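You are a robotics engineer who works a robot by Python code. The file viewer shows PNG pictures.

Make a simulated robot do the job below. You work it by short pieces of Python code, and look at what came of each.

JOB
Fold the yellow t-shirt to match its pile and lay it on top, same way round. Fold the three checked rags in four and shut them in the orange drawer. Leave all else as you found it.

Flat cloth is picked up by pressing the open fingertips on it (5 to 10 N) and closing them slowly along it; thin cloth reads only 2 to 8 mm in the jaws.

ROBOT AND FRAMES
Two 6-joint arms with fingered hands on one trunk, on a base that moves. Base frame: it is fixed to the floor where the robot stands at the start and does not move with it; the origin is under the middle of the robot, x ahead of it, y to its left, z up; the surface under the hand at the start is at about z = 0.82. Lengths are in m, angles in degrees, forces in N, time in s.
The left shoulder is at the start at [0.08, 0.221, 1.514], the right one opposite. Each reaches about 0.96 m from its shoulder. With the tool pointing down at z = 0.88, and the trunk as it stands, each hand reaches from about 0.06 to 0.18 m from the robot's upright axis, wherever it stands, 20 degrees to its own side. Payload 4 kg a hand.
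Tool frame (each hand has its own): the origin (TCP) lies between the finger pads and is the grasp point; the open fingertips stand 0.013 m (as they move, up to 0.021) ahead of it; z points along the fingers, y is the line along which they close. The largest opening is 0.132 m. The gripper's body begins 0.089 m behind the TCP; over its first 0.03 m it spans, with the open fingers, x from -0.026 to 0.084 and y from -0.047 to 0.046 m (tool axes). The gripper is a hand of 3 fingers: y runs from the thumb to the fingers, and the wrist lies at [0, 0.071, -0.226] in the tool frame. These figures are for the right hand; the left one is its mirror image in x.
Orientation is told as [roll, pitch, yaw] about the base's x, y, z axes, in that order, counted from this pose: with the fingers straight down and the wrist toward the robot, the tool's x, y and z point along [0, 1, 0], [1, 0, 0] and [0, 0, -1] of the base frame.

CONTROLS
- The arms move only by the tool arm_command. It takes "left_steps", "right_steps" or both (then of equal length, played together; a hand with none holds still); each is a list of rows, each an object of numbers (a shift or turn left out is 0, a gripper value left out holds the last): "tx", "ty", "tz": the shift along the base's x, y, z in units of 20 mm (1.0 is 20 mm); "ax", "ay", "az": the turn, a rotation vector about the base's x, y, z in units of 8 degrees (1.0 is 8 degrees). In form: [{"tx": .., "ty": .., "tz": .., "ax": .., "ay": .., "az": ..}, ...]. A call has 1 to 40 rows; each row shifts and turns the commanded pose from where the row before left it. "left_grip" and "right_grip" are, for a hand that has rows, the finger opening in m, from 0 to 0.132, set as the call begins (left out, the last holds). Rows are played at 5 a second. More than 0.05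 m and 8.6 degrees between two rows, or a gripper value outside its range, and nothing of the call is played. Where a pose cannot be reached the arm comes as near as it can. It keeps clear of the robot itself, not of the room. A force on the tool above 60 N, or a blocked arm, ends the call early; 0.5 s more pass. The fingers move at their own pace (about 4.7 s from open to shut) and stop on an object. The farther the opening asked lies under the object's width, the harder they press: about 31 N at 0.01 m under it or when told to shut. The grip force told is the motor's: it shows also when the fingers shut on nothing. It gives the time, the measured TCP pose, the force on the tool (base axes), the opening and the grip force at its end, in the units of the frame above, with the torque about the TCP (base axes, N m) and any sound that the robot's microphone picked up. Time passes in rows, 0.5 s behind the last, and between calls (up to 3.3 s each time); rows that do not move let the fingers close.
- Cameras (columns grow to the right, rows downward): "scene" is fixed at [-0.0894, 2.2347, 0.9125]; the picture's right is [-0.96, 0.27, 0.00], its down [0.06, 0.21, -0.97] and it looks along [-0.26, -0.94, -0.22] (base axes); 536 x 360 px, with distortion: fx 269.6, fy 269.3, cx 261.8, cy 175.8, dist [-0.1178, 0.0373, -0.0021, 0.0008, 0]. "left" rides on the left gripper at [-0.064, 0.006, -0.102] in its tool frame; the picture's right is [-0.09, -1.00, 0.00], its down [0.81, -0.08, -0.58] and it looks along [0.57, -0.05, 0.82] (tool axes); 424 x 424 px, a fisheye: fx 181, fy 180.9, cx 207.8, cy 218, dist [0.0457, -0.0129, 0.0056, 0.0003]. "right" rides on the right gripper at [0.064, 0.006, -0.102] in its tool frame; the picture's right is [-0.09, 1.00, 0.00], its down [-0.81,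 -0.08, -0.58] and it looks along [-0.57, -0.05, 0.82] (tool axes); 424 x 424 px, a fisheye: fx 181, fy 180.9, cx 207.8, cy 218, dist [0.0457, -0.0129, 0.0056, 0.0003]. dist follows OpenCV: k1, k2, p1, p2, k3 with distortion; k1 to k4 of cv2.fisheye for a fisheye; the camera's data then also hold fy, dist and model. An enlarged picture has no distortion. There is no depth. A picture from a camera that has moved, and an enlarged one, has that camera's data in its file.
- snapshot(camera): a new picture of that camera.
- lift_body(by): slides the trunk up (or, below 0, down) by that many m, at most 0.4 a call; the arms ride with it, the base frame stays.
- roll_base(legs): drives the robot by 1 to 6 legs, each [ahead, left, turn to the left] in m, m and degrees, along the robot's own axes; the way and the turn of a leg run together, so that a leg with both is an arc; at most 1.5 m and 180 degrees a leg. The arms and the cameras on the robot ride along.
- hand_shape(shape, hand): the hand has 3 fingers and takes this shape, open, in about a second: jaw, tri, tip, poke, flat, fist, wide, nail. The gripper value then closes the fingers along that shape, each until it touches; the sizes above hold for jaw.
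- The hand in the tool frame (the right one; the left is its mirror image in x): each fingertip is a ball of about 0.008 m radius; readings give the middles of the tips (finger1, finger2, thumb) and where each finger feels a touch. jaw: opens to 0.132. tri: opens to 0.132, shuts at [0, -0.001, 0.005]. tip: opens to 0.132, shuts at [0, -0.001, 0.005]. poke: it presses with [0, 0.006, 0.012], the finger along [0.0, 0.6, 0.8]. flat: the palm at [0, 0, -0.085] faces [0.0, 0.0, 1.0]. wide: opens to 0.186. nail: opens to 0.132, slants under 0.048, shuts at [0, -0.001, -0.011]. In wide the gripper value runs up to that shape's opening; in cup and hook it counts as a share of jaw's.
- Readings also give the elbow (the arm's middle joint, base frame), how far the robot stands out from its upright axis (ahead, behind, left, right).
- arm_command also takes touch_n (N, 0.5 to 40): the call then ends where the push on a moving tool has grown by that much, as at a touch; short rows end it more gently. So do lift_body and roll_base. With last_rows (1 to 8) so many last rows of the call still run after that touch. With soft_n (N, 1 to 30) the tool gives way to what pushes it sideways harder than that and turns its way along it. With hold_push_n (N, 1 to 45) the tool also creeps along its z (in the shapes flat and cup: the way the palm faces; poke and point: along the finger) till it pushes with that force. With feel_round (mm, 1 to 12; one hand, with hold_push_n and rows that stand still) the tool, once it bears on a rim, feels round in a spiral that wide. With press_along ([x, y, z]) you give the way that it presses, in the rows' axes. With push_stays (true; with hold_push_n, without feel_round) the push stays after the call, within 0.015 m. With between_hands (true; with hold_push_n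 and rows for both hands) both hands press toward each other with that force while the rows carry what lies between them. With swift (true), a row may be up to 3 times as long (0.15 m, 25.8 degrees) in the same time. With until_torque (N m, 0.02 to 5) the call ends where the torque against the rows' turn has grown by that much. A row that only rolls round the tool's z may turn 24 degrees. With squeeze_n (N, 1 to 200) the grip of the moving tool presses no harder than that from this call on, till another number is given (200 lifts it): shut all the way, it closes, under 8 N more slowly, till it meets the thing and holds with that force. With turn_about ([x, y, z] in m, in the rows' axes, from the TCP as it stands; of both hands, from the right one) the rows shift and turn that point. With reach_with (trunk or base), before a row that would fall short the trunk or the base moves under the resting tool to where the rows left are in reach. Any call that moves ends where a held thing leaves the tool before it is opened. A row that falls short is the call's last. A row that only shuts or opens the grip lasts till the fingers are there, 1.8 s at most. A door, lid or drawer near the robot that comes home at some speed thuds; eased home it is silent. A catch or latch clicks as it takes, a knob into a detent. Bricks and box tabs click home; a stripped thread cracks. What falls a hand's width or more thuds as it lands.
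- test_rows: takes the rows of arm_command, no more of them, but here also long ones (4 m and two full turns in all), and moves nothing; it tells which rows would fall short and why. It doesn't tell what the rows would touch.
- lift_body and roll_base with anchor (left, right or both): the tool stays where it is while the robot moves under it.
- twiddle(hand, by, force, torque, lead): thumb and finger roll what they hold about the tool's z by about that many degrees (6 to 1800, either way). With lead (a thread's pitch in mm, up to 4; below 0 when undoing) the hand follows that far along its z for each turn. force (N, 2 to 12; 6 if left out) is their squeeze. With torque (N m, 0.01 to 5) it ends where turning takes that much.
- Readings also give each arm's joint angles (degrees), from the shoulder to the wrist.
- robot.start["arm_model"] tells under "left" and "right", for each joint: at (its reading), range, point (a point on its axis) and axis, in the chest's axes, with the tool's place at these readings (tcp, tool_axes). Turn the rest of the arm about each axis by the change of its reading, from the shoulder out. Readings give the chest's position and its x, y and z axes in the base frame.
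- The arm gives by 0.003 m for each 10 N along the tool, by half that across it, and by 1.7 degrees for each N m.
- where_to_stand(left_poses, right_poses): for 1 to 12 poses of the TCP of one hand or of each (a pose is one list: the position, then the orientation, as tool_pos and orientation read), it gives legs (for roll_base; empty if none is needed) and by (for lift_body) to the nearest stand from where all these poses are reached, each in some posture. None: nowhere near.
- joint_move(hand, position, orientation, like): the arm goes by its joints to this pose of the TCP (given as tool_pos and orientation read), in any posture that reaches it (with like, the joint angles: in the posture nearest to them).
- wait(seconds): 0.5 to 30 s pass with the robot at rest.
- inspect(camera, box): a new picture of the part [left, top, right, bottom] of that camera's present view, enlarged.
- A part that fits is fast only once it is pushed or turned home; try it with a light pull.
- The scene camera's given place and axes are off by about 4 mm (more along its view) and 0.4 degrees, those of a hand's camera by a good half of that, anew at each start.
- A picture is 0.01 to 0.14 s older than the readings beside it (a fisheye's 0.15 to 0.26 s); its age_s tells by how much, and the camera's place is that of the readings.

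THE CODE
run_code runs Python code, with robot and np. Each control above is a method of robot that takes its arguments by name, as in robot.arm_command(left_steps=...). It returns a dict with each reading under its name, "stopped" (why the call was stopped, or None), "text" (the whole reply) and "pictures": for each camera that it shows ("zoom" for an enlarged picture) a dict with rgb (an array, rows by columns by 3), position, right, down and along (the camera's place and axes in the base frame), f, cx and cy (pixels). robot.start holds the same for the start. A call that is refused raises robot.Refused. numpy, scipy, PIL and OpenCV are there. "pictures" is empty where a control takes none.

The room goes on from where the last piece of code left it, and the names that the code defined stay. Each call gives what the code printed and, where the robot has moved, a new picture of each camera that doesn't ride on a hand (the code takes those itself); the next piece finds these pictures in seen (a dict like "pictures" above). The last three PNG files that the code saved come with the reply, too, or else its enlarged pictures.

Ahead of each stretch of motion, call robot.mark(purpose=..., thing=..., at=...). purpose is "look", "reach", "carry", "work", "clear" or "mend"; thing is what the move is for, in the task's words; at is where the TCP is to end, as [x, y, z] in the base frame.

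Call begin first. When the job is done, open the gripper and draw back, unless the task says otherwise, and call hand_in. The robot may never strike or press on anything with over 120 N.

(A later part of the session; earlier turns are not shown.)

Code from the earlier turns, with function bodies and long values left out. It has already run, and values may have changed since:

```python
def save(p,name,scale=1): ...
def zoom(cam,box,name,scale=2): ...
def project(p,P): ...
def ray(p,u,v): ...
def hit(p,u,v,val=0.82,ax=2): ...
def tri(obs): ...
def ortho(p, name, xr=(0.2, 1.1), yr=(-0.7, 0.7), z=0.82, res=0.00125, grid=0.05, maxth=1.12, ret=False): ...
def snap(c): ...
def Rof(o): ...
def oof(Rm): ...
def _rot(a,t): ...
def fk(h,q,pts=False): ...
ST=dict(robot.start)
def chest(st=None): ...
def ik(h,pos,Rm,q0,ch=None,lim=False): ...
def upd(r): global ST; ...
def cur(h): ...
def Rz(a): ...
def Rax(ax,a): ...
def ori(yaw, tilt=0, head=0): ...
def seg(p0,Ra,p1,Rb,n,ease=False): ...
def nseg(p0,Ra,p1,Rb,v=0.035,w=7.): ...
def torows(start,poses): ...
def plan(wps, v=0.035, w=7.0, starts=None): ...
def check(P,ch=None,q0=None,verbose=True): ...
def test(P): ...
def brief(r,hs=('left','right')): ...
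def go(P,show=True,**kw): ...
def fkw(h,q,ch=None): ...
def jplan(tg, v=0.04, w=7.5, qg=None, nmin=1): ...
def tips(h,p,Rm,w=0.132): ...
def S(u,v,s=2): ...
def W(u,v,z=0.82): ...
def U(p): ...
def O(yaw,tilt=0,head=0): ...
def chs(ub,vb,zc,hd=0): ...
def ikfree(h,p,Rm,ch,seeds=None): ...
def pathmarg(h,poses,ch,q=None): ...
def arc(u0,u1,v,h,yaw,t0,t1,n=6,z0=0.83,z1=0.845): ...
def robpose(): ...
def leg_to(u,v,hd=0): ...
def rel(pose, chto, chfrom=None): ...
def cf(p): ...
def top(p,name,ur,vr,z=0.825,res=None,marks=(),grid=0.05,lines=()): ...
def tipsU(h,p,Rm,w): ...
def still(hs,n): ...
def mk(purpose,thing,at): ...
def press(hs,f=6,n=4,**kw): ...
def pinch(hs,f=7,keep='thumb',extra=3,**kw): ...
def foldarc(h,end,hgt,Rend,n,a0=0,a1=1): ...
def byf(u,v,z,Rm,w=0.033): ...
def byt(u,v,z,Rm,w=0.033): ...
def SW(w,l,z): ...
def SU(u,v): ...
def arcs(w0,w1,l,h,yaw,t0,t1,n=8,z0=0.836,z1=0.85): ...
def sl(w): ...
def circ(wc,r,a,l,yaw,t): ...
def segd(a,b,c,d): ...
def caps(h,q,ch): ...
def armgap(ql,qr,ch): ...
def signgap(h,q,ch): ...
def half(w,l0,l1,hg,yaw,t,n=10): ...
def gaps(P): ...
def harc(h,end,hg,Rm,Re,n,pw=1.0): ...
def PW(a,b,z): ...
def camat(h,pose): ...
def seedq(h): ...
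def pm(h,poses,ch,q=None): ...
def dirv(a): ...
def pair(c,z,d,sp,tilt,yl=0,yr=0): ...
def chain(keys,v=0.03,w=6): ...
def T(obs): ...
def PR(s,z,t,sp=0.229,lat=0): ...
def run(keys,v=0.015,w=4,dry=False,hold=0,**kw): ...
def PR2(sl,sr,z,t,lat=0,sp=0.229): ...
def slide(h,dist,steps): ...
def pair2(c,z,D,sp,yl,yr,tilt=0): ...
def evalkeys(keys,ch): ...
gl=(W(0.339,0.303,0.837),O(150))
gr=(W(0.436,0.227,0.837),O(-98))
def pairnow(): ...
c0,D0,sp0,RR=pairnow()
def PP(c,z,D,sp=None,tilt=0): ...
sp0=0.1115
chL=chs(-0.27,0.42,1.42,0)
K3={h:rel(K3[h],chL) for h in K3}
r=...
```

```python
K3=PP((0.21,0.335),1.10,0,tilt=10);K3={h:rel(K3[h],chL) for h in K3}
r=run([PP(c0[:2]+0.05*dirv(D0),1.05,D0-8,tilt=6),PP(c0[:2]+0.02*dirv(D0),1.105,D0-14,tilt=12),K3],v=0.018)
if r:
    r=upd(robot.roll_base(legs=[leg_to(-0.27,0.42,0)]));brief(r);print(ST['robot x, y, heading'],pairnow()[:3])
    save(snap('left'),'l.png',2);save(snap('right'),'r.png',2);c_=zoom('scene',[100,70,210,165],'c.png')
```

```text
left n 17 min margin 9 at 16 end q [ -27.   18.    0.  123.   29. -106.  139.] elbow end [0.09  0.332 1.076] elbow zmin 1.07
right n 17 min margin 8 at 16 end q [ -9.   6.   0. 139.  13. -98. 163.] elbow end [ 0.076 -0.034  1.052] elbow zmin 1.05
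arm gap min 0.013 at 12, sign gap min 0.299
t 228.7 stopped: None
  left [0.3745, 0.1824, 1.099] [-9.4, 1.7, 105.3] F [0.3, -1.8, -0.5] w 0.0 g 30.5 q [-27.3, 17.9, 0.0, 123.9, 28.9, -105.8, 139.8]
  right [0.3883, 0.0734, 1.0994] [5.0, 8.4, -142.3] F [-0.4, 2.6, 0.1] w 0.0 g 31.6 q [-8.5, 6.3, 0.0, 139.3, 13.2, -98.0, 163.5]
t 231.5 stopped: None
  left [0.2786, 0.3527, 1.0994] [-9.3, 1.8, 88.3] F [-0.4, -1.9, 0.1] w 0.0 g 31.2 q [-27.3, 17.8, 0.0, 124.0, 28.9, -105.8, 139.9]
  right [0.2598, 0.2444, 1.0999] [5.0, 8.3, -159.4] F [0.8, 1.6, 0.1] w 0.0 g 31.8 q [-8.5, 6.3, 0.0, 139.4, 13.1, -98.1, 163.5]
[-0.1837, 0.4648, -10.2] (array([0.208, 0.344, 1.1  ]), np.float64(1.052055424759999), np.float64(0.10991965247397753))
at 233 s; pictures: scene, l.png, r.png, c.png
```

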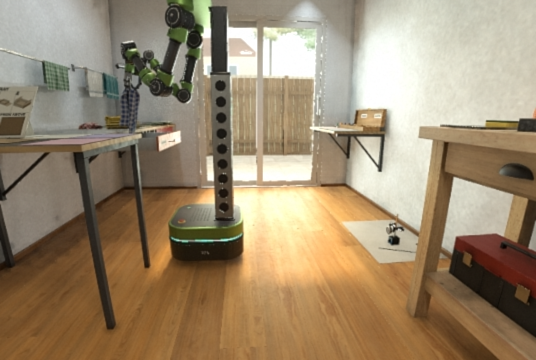

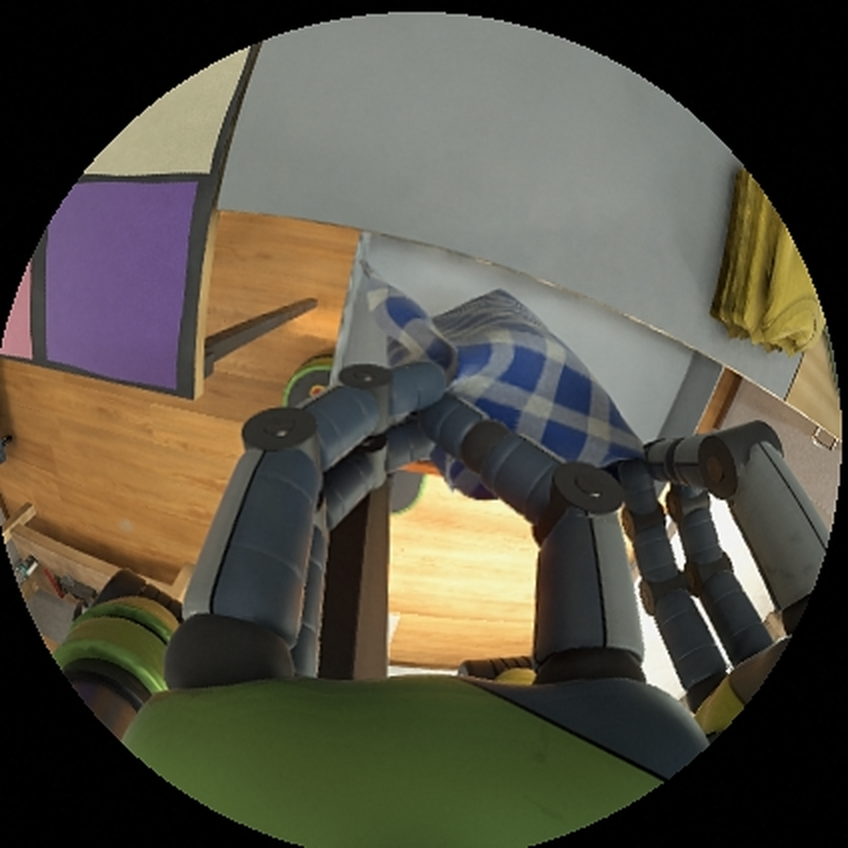

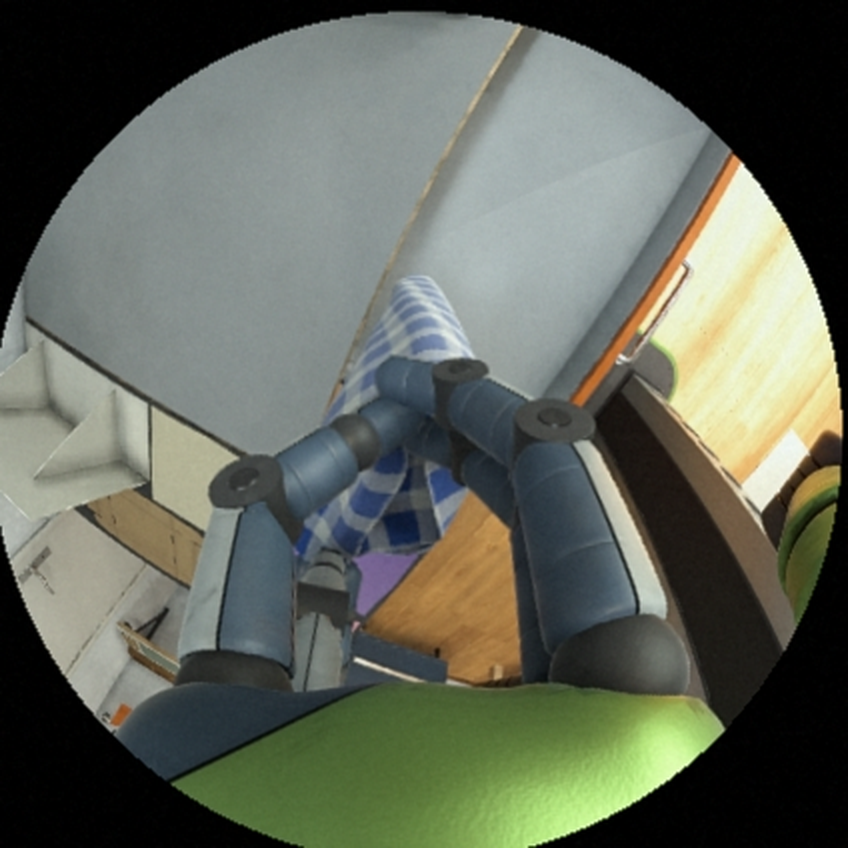

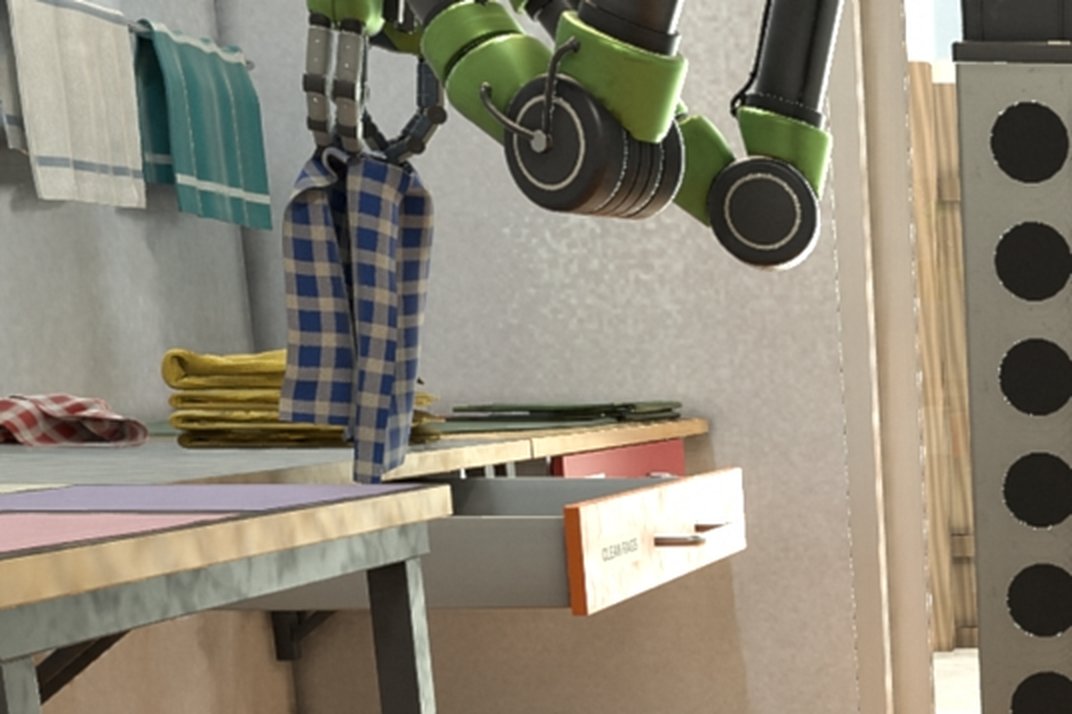

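```python
c_=zoom('scene',[118,82,156,127],'c.png');a=zoom('right',[130,200,270,340],'a.png');b=zoom('left',[160,110,330,280],'b.png')
```

```text
at 233 s; pictures: c.png, a.png, b.png
```

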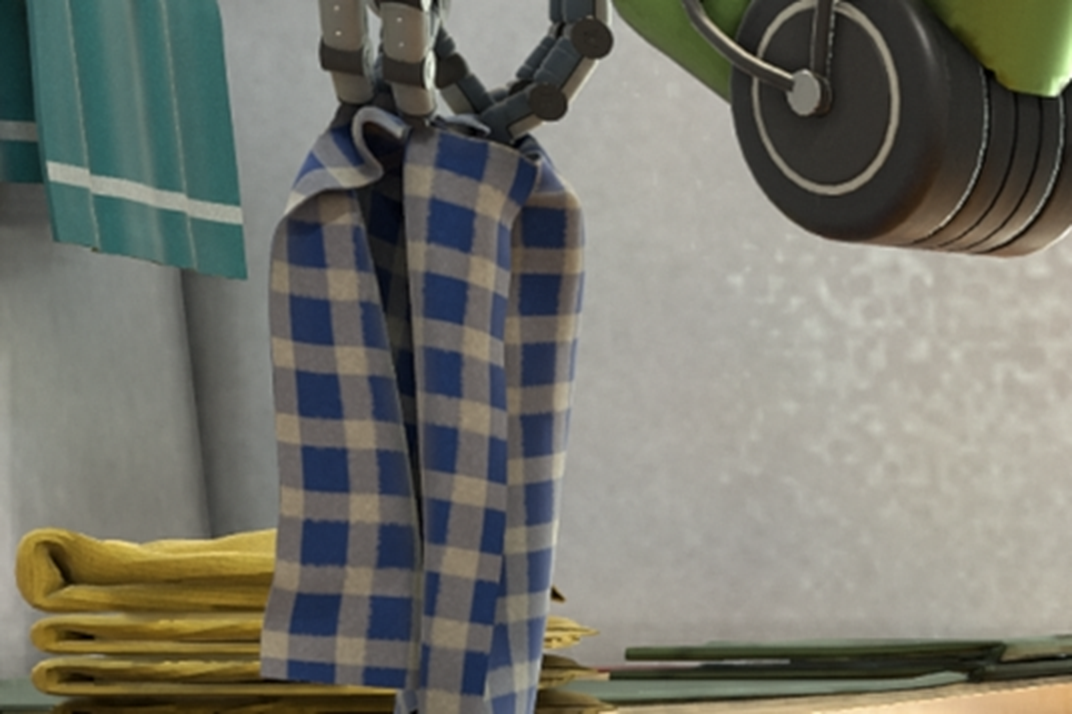

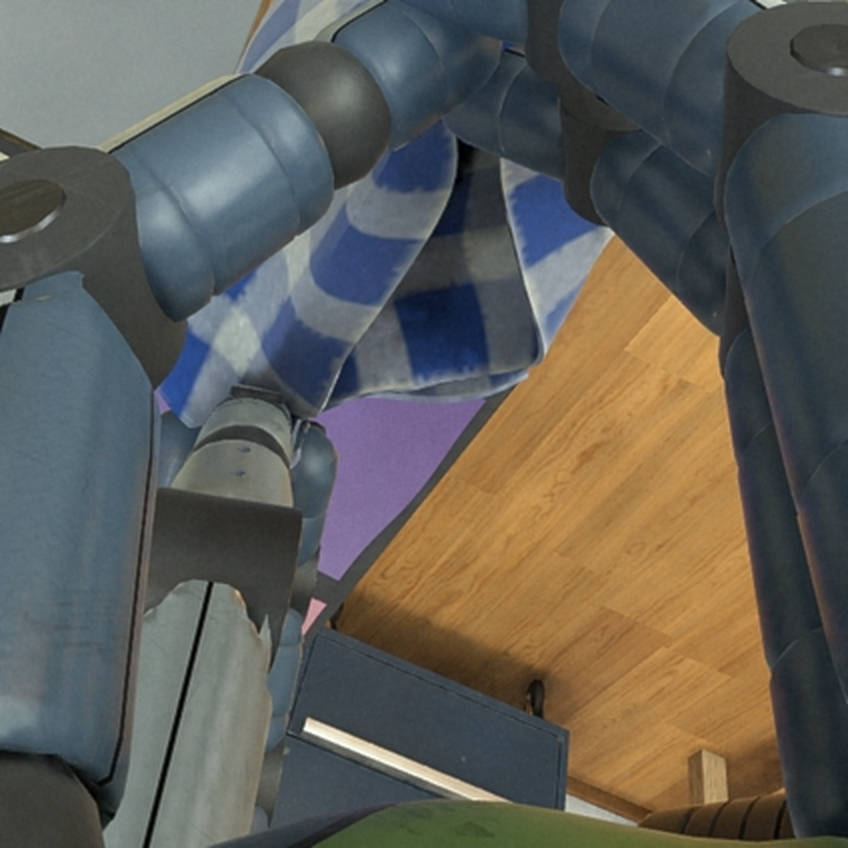

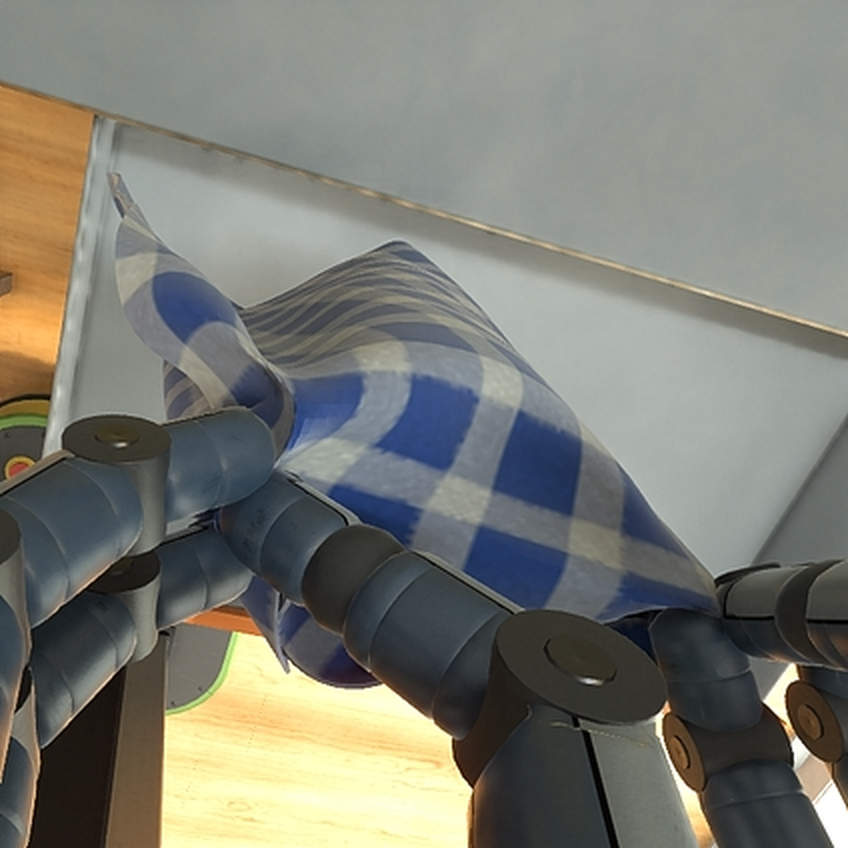

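```python
c0,D0,sp0,RR=pairnow();sp0+=0.002
RR={h:O(0,10,0).T@cur(h)[1] for h in RR};RR={h:O(D0,10,D0).T@cur(h)[1] for h in RR}
mk('mend','blue checked rag (lay flat for a better grip)',W(0.47,0.39,0.85))
r=run([PP((0.235,0.34),1.01,0,tilt=3),PP((0.27,0.34),0.985,0,tilt=0)],v=0.02)
if r:
    r=upd(robot.roll_base(legs=[leg_to(-0.15,0.40,0)]));brief(r);print(ST['robot x, y, heading'],pairnow()[:3])
    r=run([PP((0.435,0.33),0.92,0,tilt=-4),PP((0.465,0.33),0.862,0,tilt=-10)],v=0.015)
    Lh=snap('left');Rh=snap('right');c_=zoom('scene',[80,100,170,160],'c.png')
    top(Lh,'a.png',(0.20,0.56),(0.15,0.51),z=0.824,grid=0.02);top(Rh,'b.png',(0.20,0.56),(0.15,0.51),z=0.824,grid=0.02)
```

```text
left n 8 min margin 11 at 0 end q [-22.  21.   0.  97.  35. -94. 130.] elbow end [0.074 0.58  1.085] elbow zmin 1.07
right n 8 min margin 8 at 0 end q [ -6.   9.   0. 114.  15. -86. 160.] elbow end [-0.053  0.229  1.056] elbow zmin 1.05
arm gap min 0.014 at 7, sign gap min 0.314
t 235.3 stopped: None
  left [0.3398, 0.3353, 0.9845] [0.6, 0.2, 87.5] F [-0.4, -1.4, 0.1] w 0.0 g 31.1 q [-22.2, 20.8, 0.0, 97.4, 34.2, -94.4, 130.5]
  right [0.319, 0.2282, 0.985] [0.0, -0.1, -160.7] F [0.3, 0.9, -0.3] w 0.0 g 30.9 q [-6.1, 8.6, 0.0, 114.8, 14.9, -86.0, 160.3]
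t 237.3 stopped: None
  left [0.4533, 0.285, 0.9836] [0.6, 0.2, 86.9] F [-0.1, -2.0, 0.0] w 0.0 g 31.0 q [-22.2, 20.8, 0.0, 97.3, 34.2, -94.4, 130.5]
  right [0.4313, 0.1779, 0.9842] [-0.1, -0.2, -161.4] F [-0.2, 1.9, 0.0] w 0.0 g 31.2 q [-6.0, 8.6, 0.0, 114.8, 15.0, -86.0, 160.2]
[-0.0787, 0.4259, -11.3] (array([0.391, 0.311, 0.984]), np.float64(-0.7079706120356093), np.float64(0.10933622455526802))
left n 11 min margin 21 at 0 end q [-16.  36.   0.  51.  40. -80. 114.] elbow end [0.271 0.509 1.139] elbow zmin 1.09
right n 11 min margin 11 at 0 end q [ -7.  22.   0.  75.  17. -71. 157.] elbow end [0.14  0.177 1.088] elbow zmin 1.06
arm gap min 0.014 at 0, sign gap min 0.153
t 240.3 stopped: None
  left [0.5282, 0.291, 0.8628] [10.5, -0.9, 87.4] F [0.0, -1.5, 0.3] w 0.0 g 30.9 q [-16.1, 35.0, 0.0, 53.5, 39.7, -80.9, 114.7]
  right [0.5074, 0.1834, 0.8628] [-4.8, -9.0, -160.5] F [-0.6, 2.1, 0.4] w 0.0 g 30.9 q [-7.0, 21.6, 0.0, 76.8, 16.3, -71.4, 156.8]
at 241 s; pictures: scene, c.png, a.png, b.png
```

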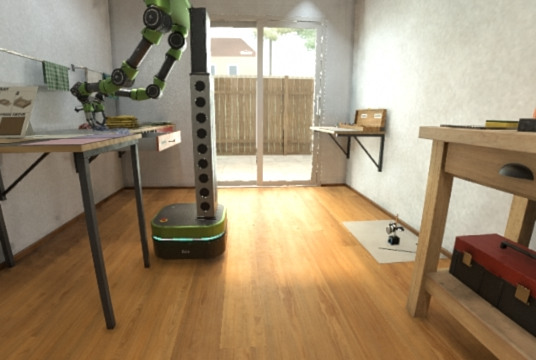

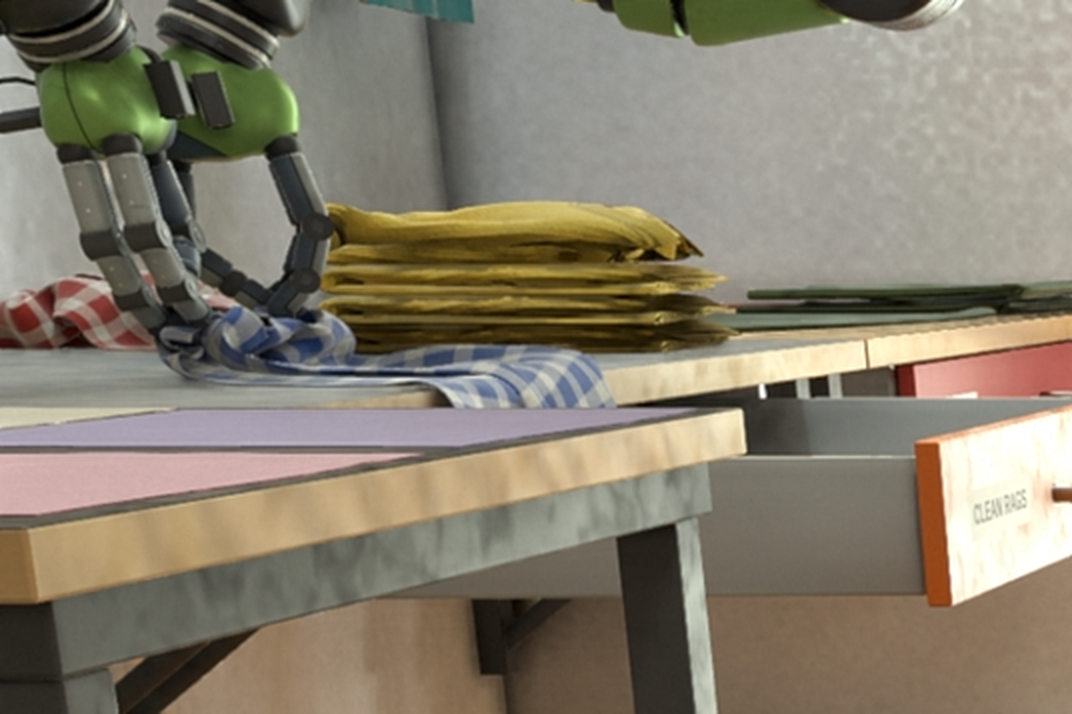

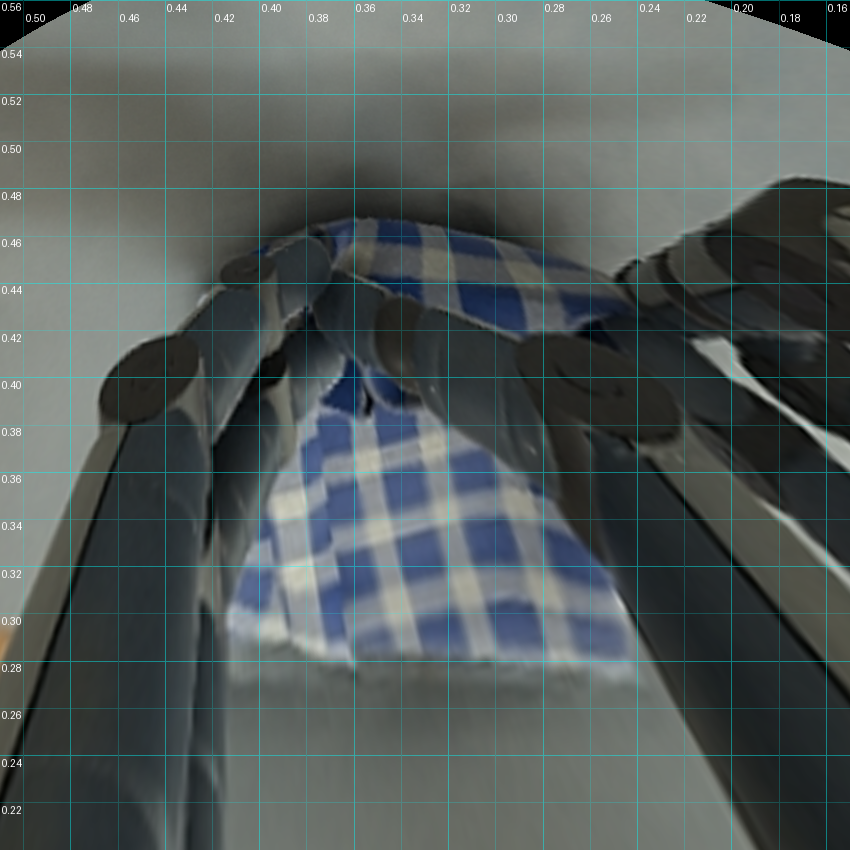

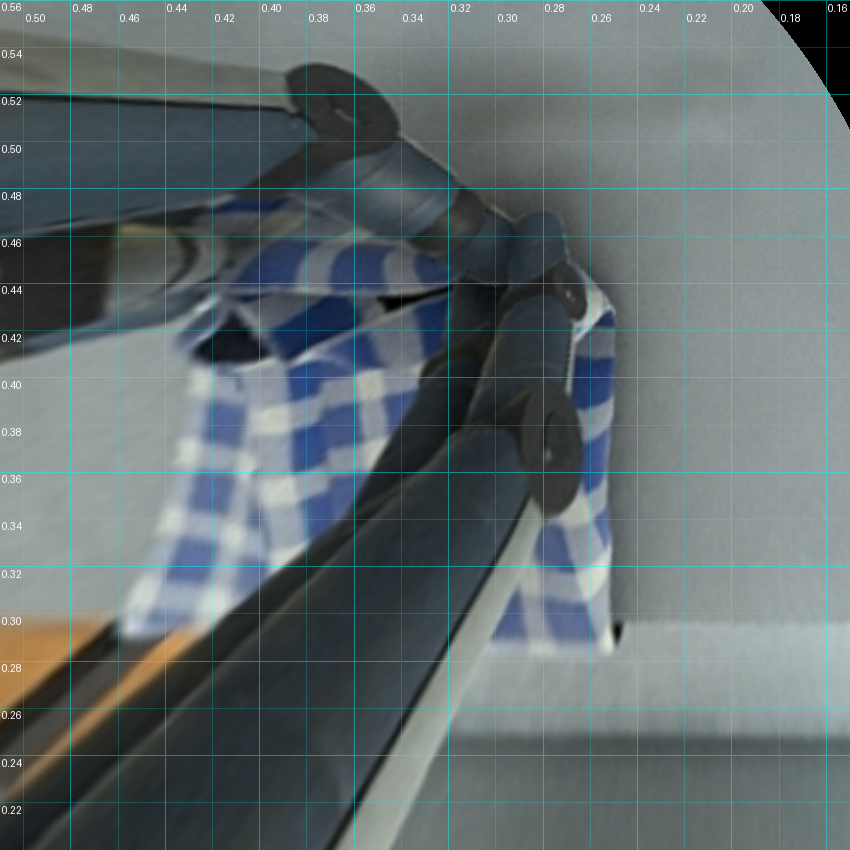

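```python
P={h:[cur(h)]*3 for h in('left','right')}
keys=[PP((0.48,0.33),0.90,0,sp=0.15,tilt=-5),{'left':(W(0.33,0.45,1.0),O(90,35)),'right':(W(0.33,0.21,1.0),O(-100,35))}]
P2=plan({h:[k[h] for k in keys] for h in P},v=0.025,w=6);P={h:P[h]+P2[h] for h in P};check(P);gaps(P)
t=robot.test_rows(**{h+'_steps':torows(cur(h),P[h]) for h in P})['text'];print(t[:300])
if t.startswith('every'):
    r=go(P,left_grip=0.045,right_grip=0.045)
    Lh=snap('left');Rh=snap('right')
    top(Lh,'a.png',(0.20,0.56),(0.15,0.51),z=0.824,grid=0.02);top(Rh,'b.png',(0.20,0.56),(0.15,0.51),z=0.824,grid=0.02);c_=zoom('scene',[80,100,170,160],'c.png')
```

```text
left n 16 min margin 17 at 15 end q [-20.  -9.   0. 130.  28. -77. 102.] elbow end [0.027 0.636 1.045] elbow zmin 1.04
right n 16 min margin 14 at 15 end q [  8. -14.   0. 132.  45. -84.  88.] elbow end [-0.086  0.208  1.047] elbow zmin 1.04
arm gap min 0.014 at 0, sign gap min 0.136
every row is in reach
left fingertips at the last pose, as now bent (base frame): [[0.422, 0.378, 1.004], [0.402, 0.381, 0.991], [0.409, 0.371, 0.999]]
right fingertips at the last pose, as now bent (base frame): [[0.374, 0.143, 1.006], [0.356, 0.145, 0.989], [0.365, 0.148, 1.0]]
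t 245.1 stopped: None
  left [0.4097, 0.3799, 1.0] [-35.0, 0.1, 79.4] F [-0.7, -0.3, 0.3] w 0.0461 g 0.1 q [-20.5, -9.4, 0.0, 129.9, 27.1, -76.4, 102.3]
  right [0.3634, 0.1441, 1.0004] [34.8, 5.7, -109.1] F [0.6, -0.2, 1.1] w 0.0456 g 0.0 q [8.7, -13.8, 0.0, 132.5, 45.3, -83.9, 87.6]
at 245 s; pictures: scene, a.png, b.png, c.png
```

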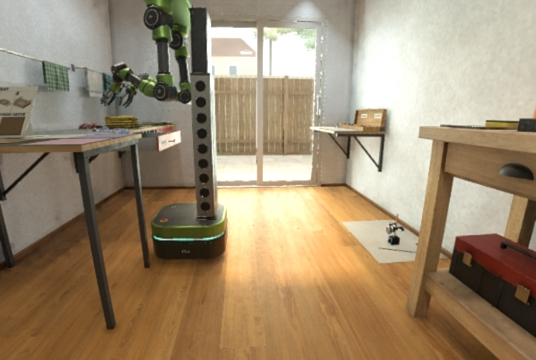

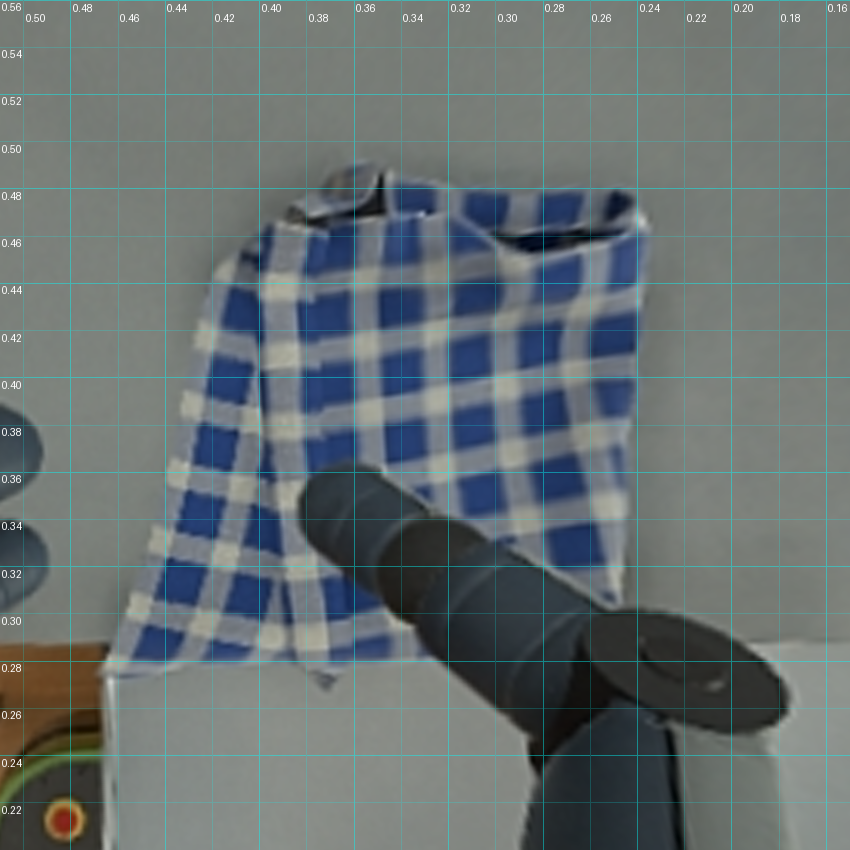

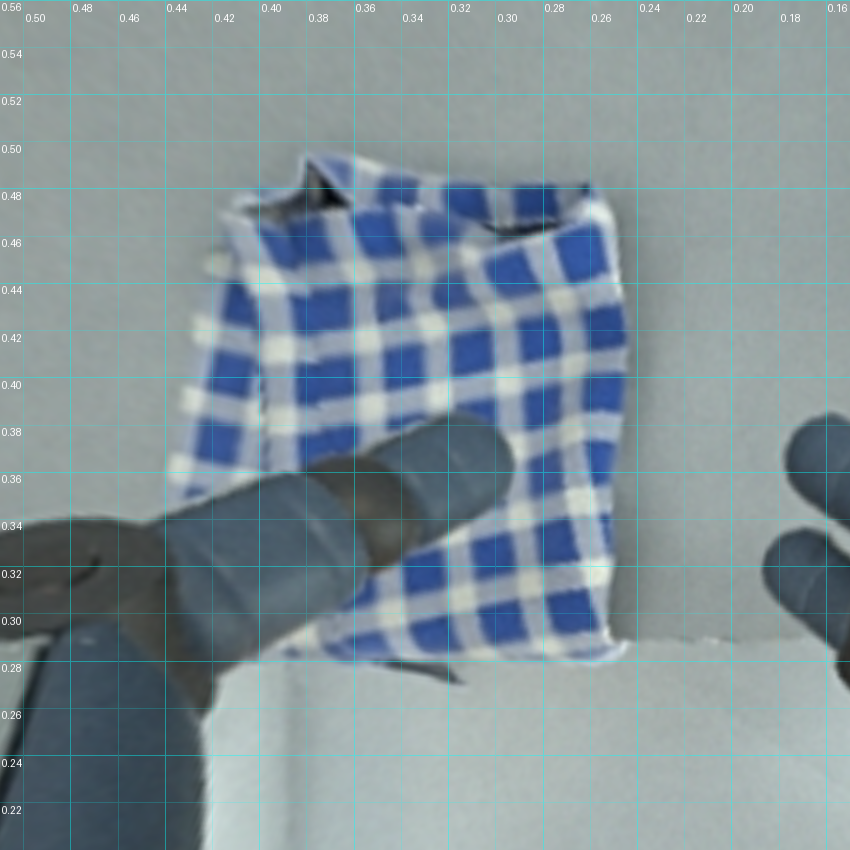

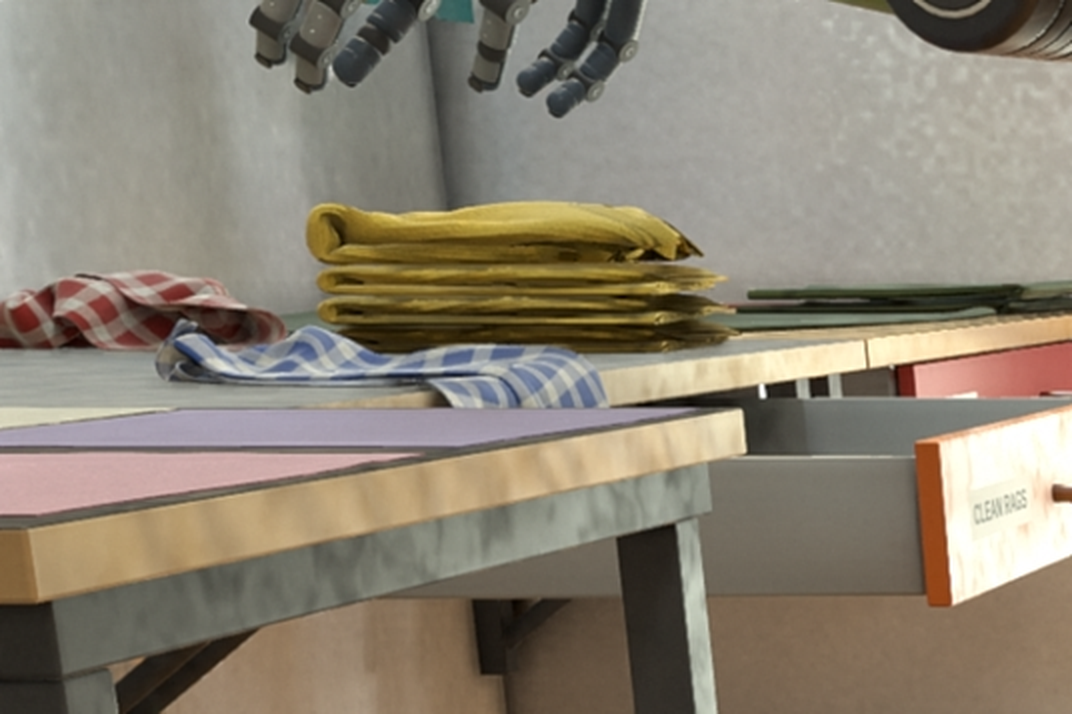

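```python
ps=snap('scene'); pl=snap('left'); pr=snap('right')
save(ps,'s.png',2); save(pl,'l.png',2); save(pr,'r.png',2)
print(ST.keys() if isinstance(ST,dict) else ST)
for h in ('left','right'):
    p,Rm=cur(h); print(h,U(p))
```

```text
dict_keys(['stopped', 'text', 'clock', 'left_tool_pos', 'left_orientation', 'left_force', 'left_torque', 'left_width', 'left_gripper_force', 'left_shape', 'left_fingertips', 'left_joint angles', 'left_elbow', 'right_tool_pos', 'right_orientation', 'right_force', 'right_torque', 'right_width', 'right_gripper_force', 'right_shape', 'right_fingertips', 'right_joint angles', 'right_elbow', 'trunk travel left (down, up)', 'robot x, y, heading', 'stands out', 'chest position', 'chest axes', 'pictures', 'arm_model', "left joints allow a turn about the tool's z of", "right joints allow a turn about the tool's z of", 'left_mean force', 'right_mean force', 'right_touch', 'left hand out of reach, approached as far as the arm can', 'right hand out of reach, approached as far as the arm can'])
left [0.33  0.451 1.   ]
right [0.33 0.21 1.  ]
at 245 s; pictures: s.png, l.png, r.png
```

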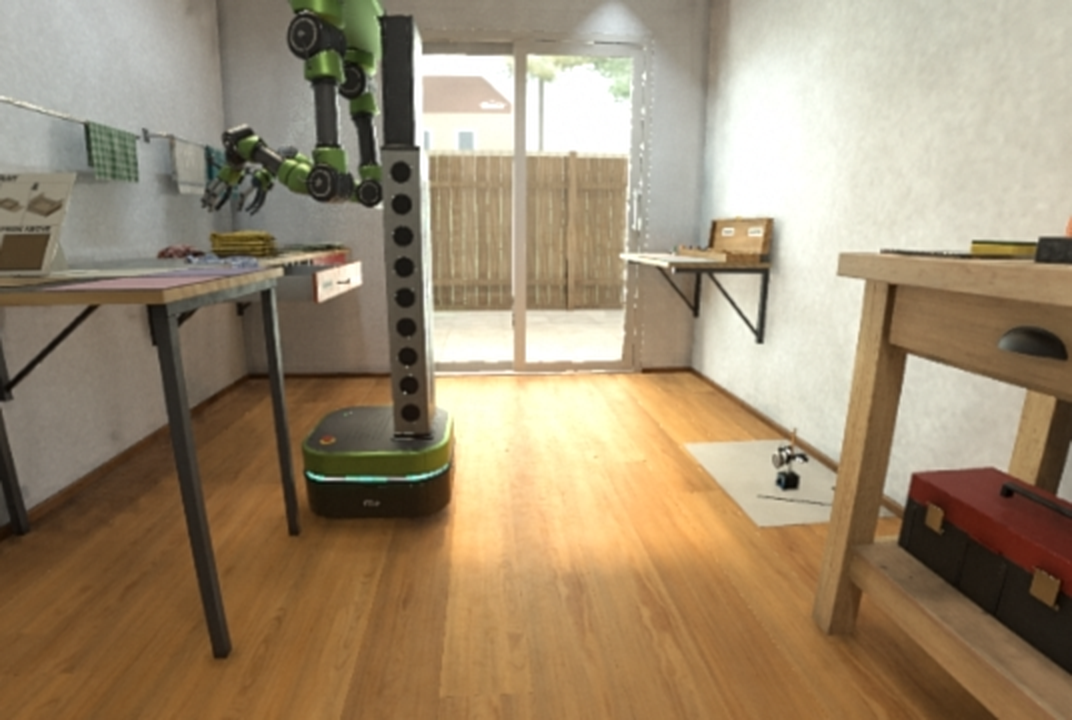

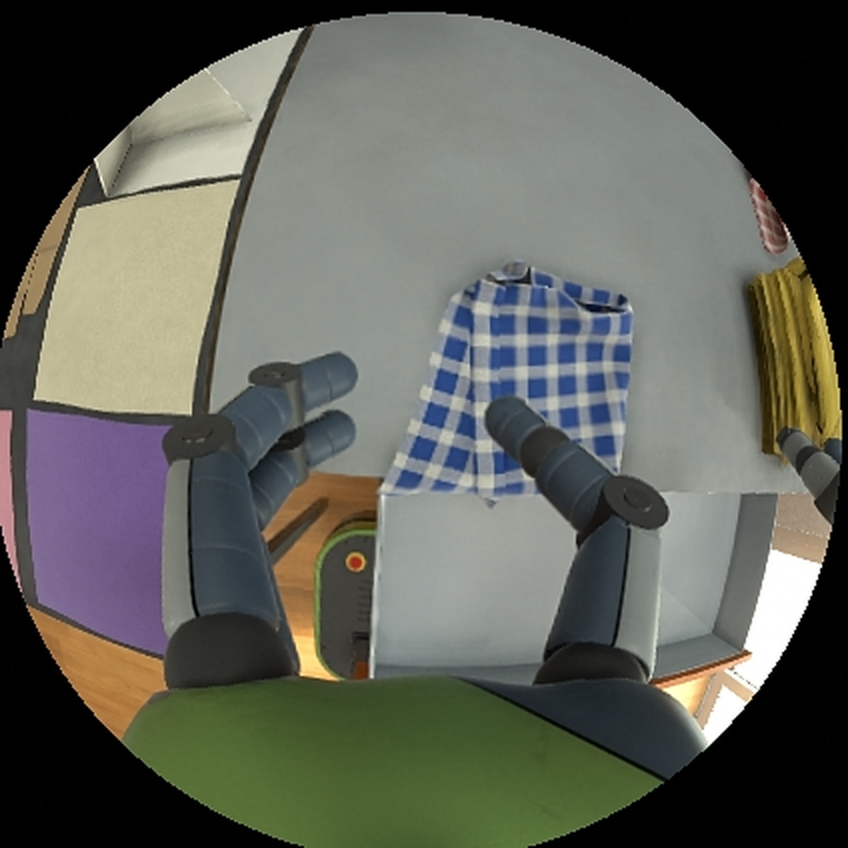

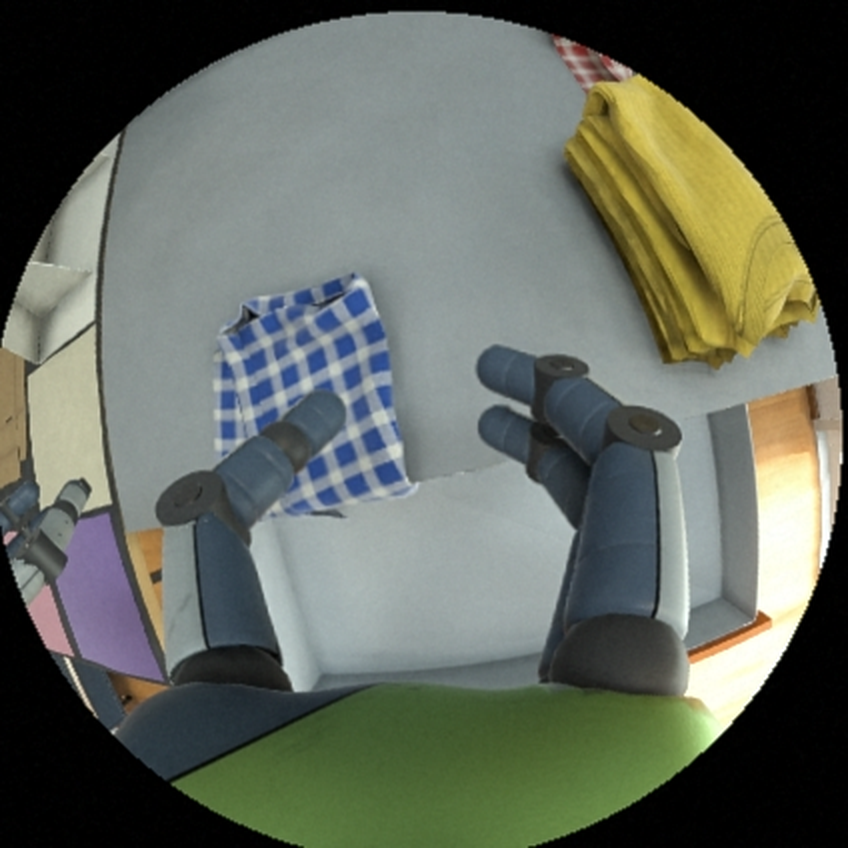

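```python
zl=zoom('left',[180,120,330,270],'zl.png')
zr_=zoom('right',[90,125,230,270],'zr_.png')
top(zl,'tl.png',(0.2,0.56),(0.18,0.54),z=0.824,grid=0.05)
print(zl['rgb'].shape)
```

```text
(424, 424, 3)
at 245 s; pictures: zl.png, zr_.png, tl.png
```

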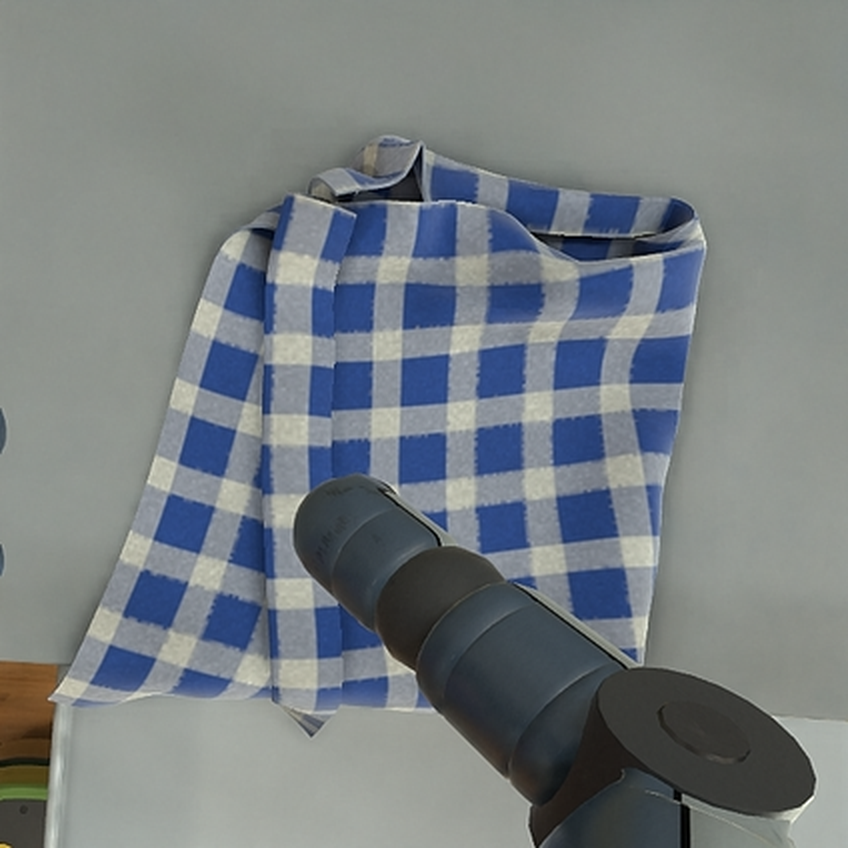

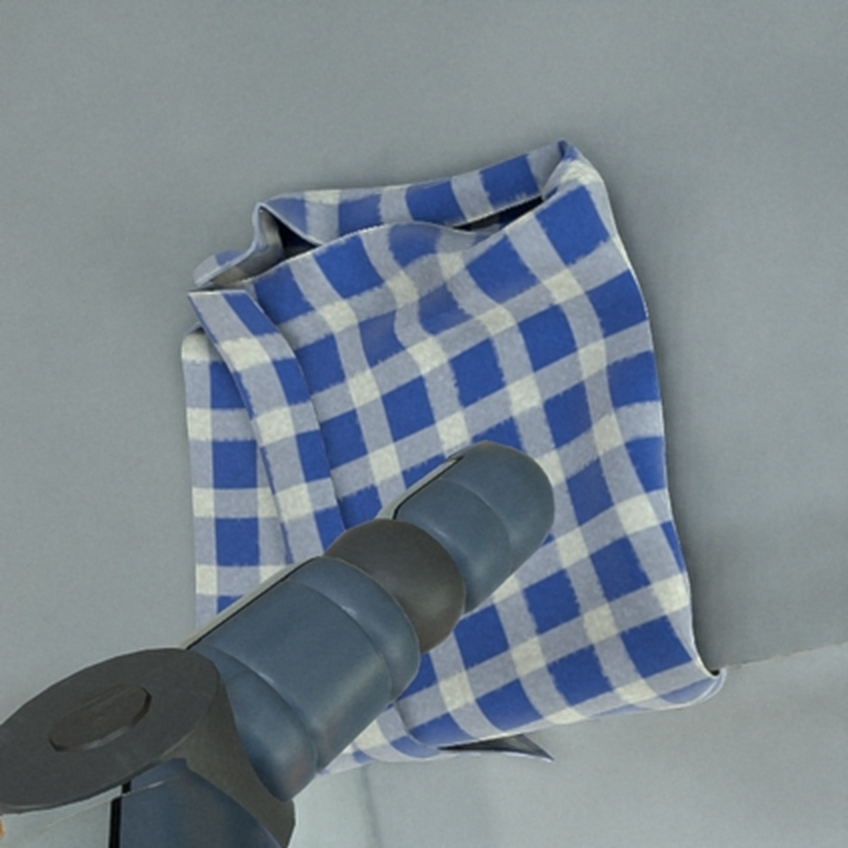

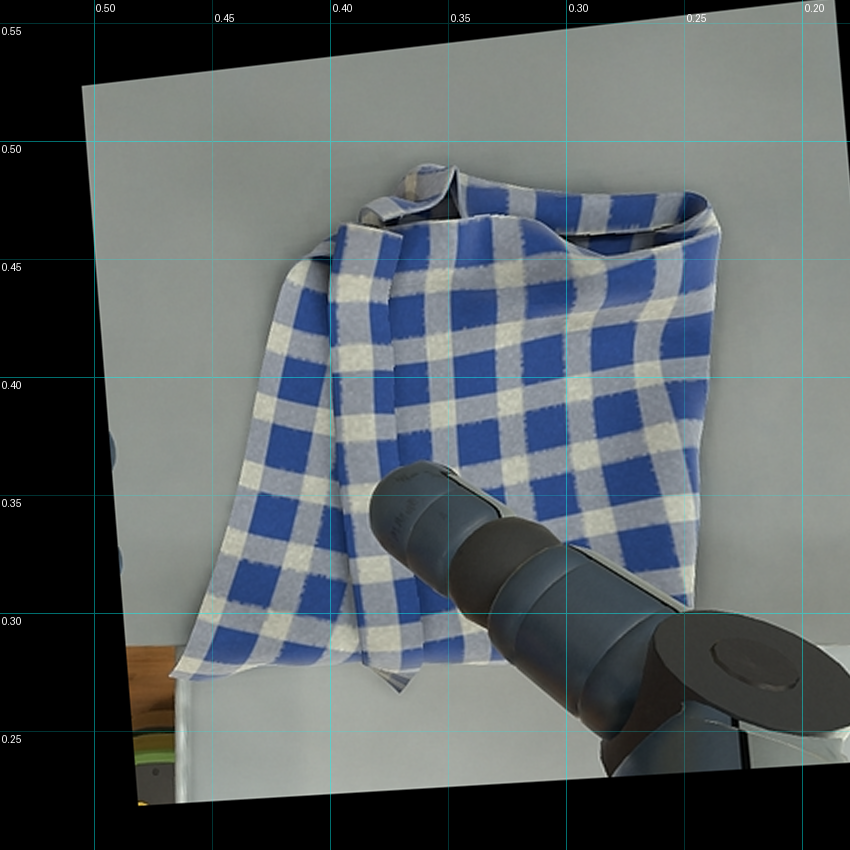

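```python
print('B',T([(zl,313,737),(zr_,553,759)]))
print('A',T([(zl,356,211),(zr_,244,291)]))
print('Afold',T([(zl,289,194),(zr_,188,293)]))
print('Cpeak',T([(zl,420,143),(zr_,261,205)]))
print('foldfar',T([(zl,690,203),(zr_,563,142)]))
for p in (zl,zr_): print(U(p['position']))
zs=zoom('scene',[70,105,190,165],'zs.png')
```

```text
B (array([0.252, 0.346, 0.741]), array([0.001, 0.001]))
A (array([0.451, 0.376, 0.847]), array([0.001, 0.001]))
Afold (array([0.457, 0.399, 0.845]), array([0.001, 0.001]))
Cpeak (array([0.473, 0.359, 0.855]), array([0.001, 0.001]))
foldfar (array([0.469, 0.256, 0.843]), array([0.001, 0.001]))
[0.323 0.456 1.12 ]
[0.32  0.193 1.118]
at 245 s; pictures: zs.png
```

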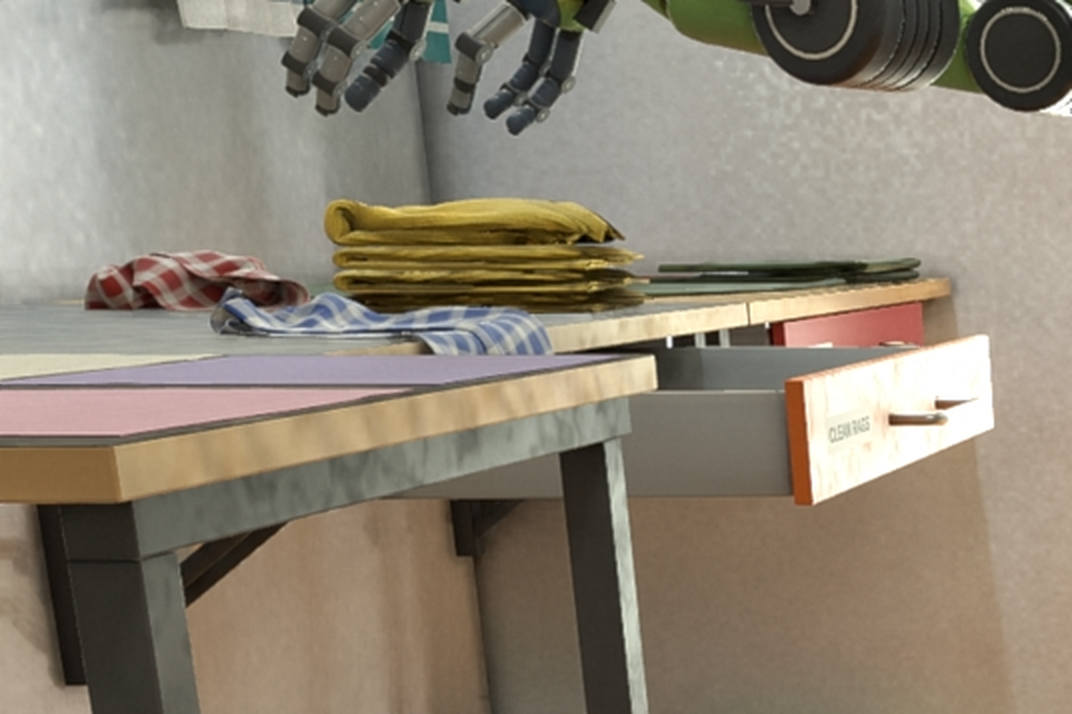

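```python
zl2=zoom('left',[222,126,278,182],'zl2.png')
zr2_=zoom('right',[102,138,158,194],'zr2_.png')
zl3=zoom('left',[184,205,264,265],'zl3.png')
```

```text
at 245 s; pictures: zl2.png, zr2_.png, zl3.png
```

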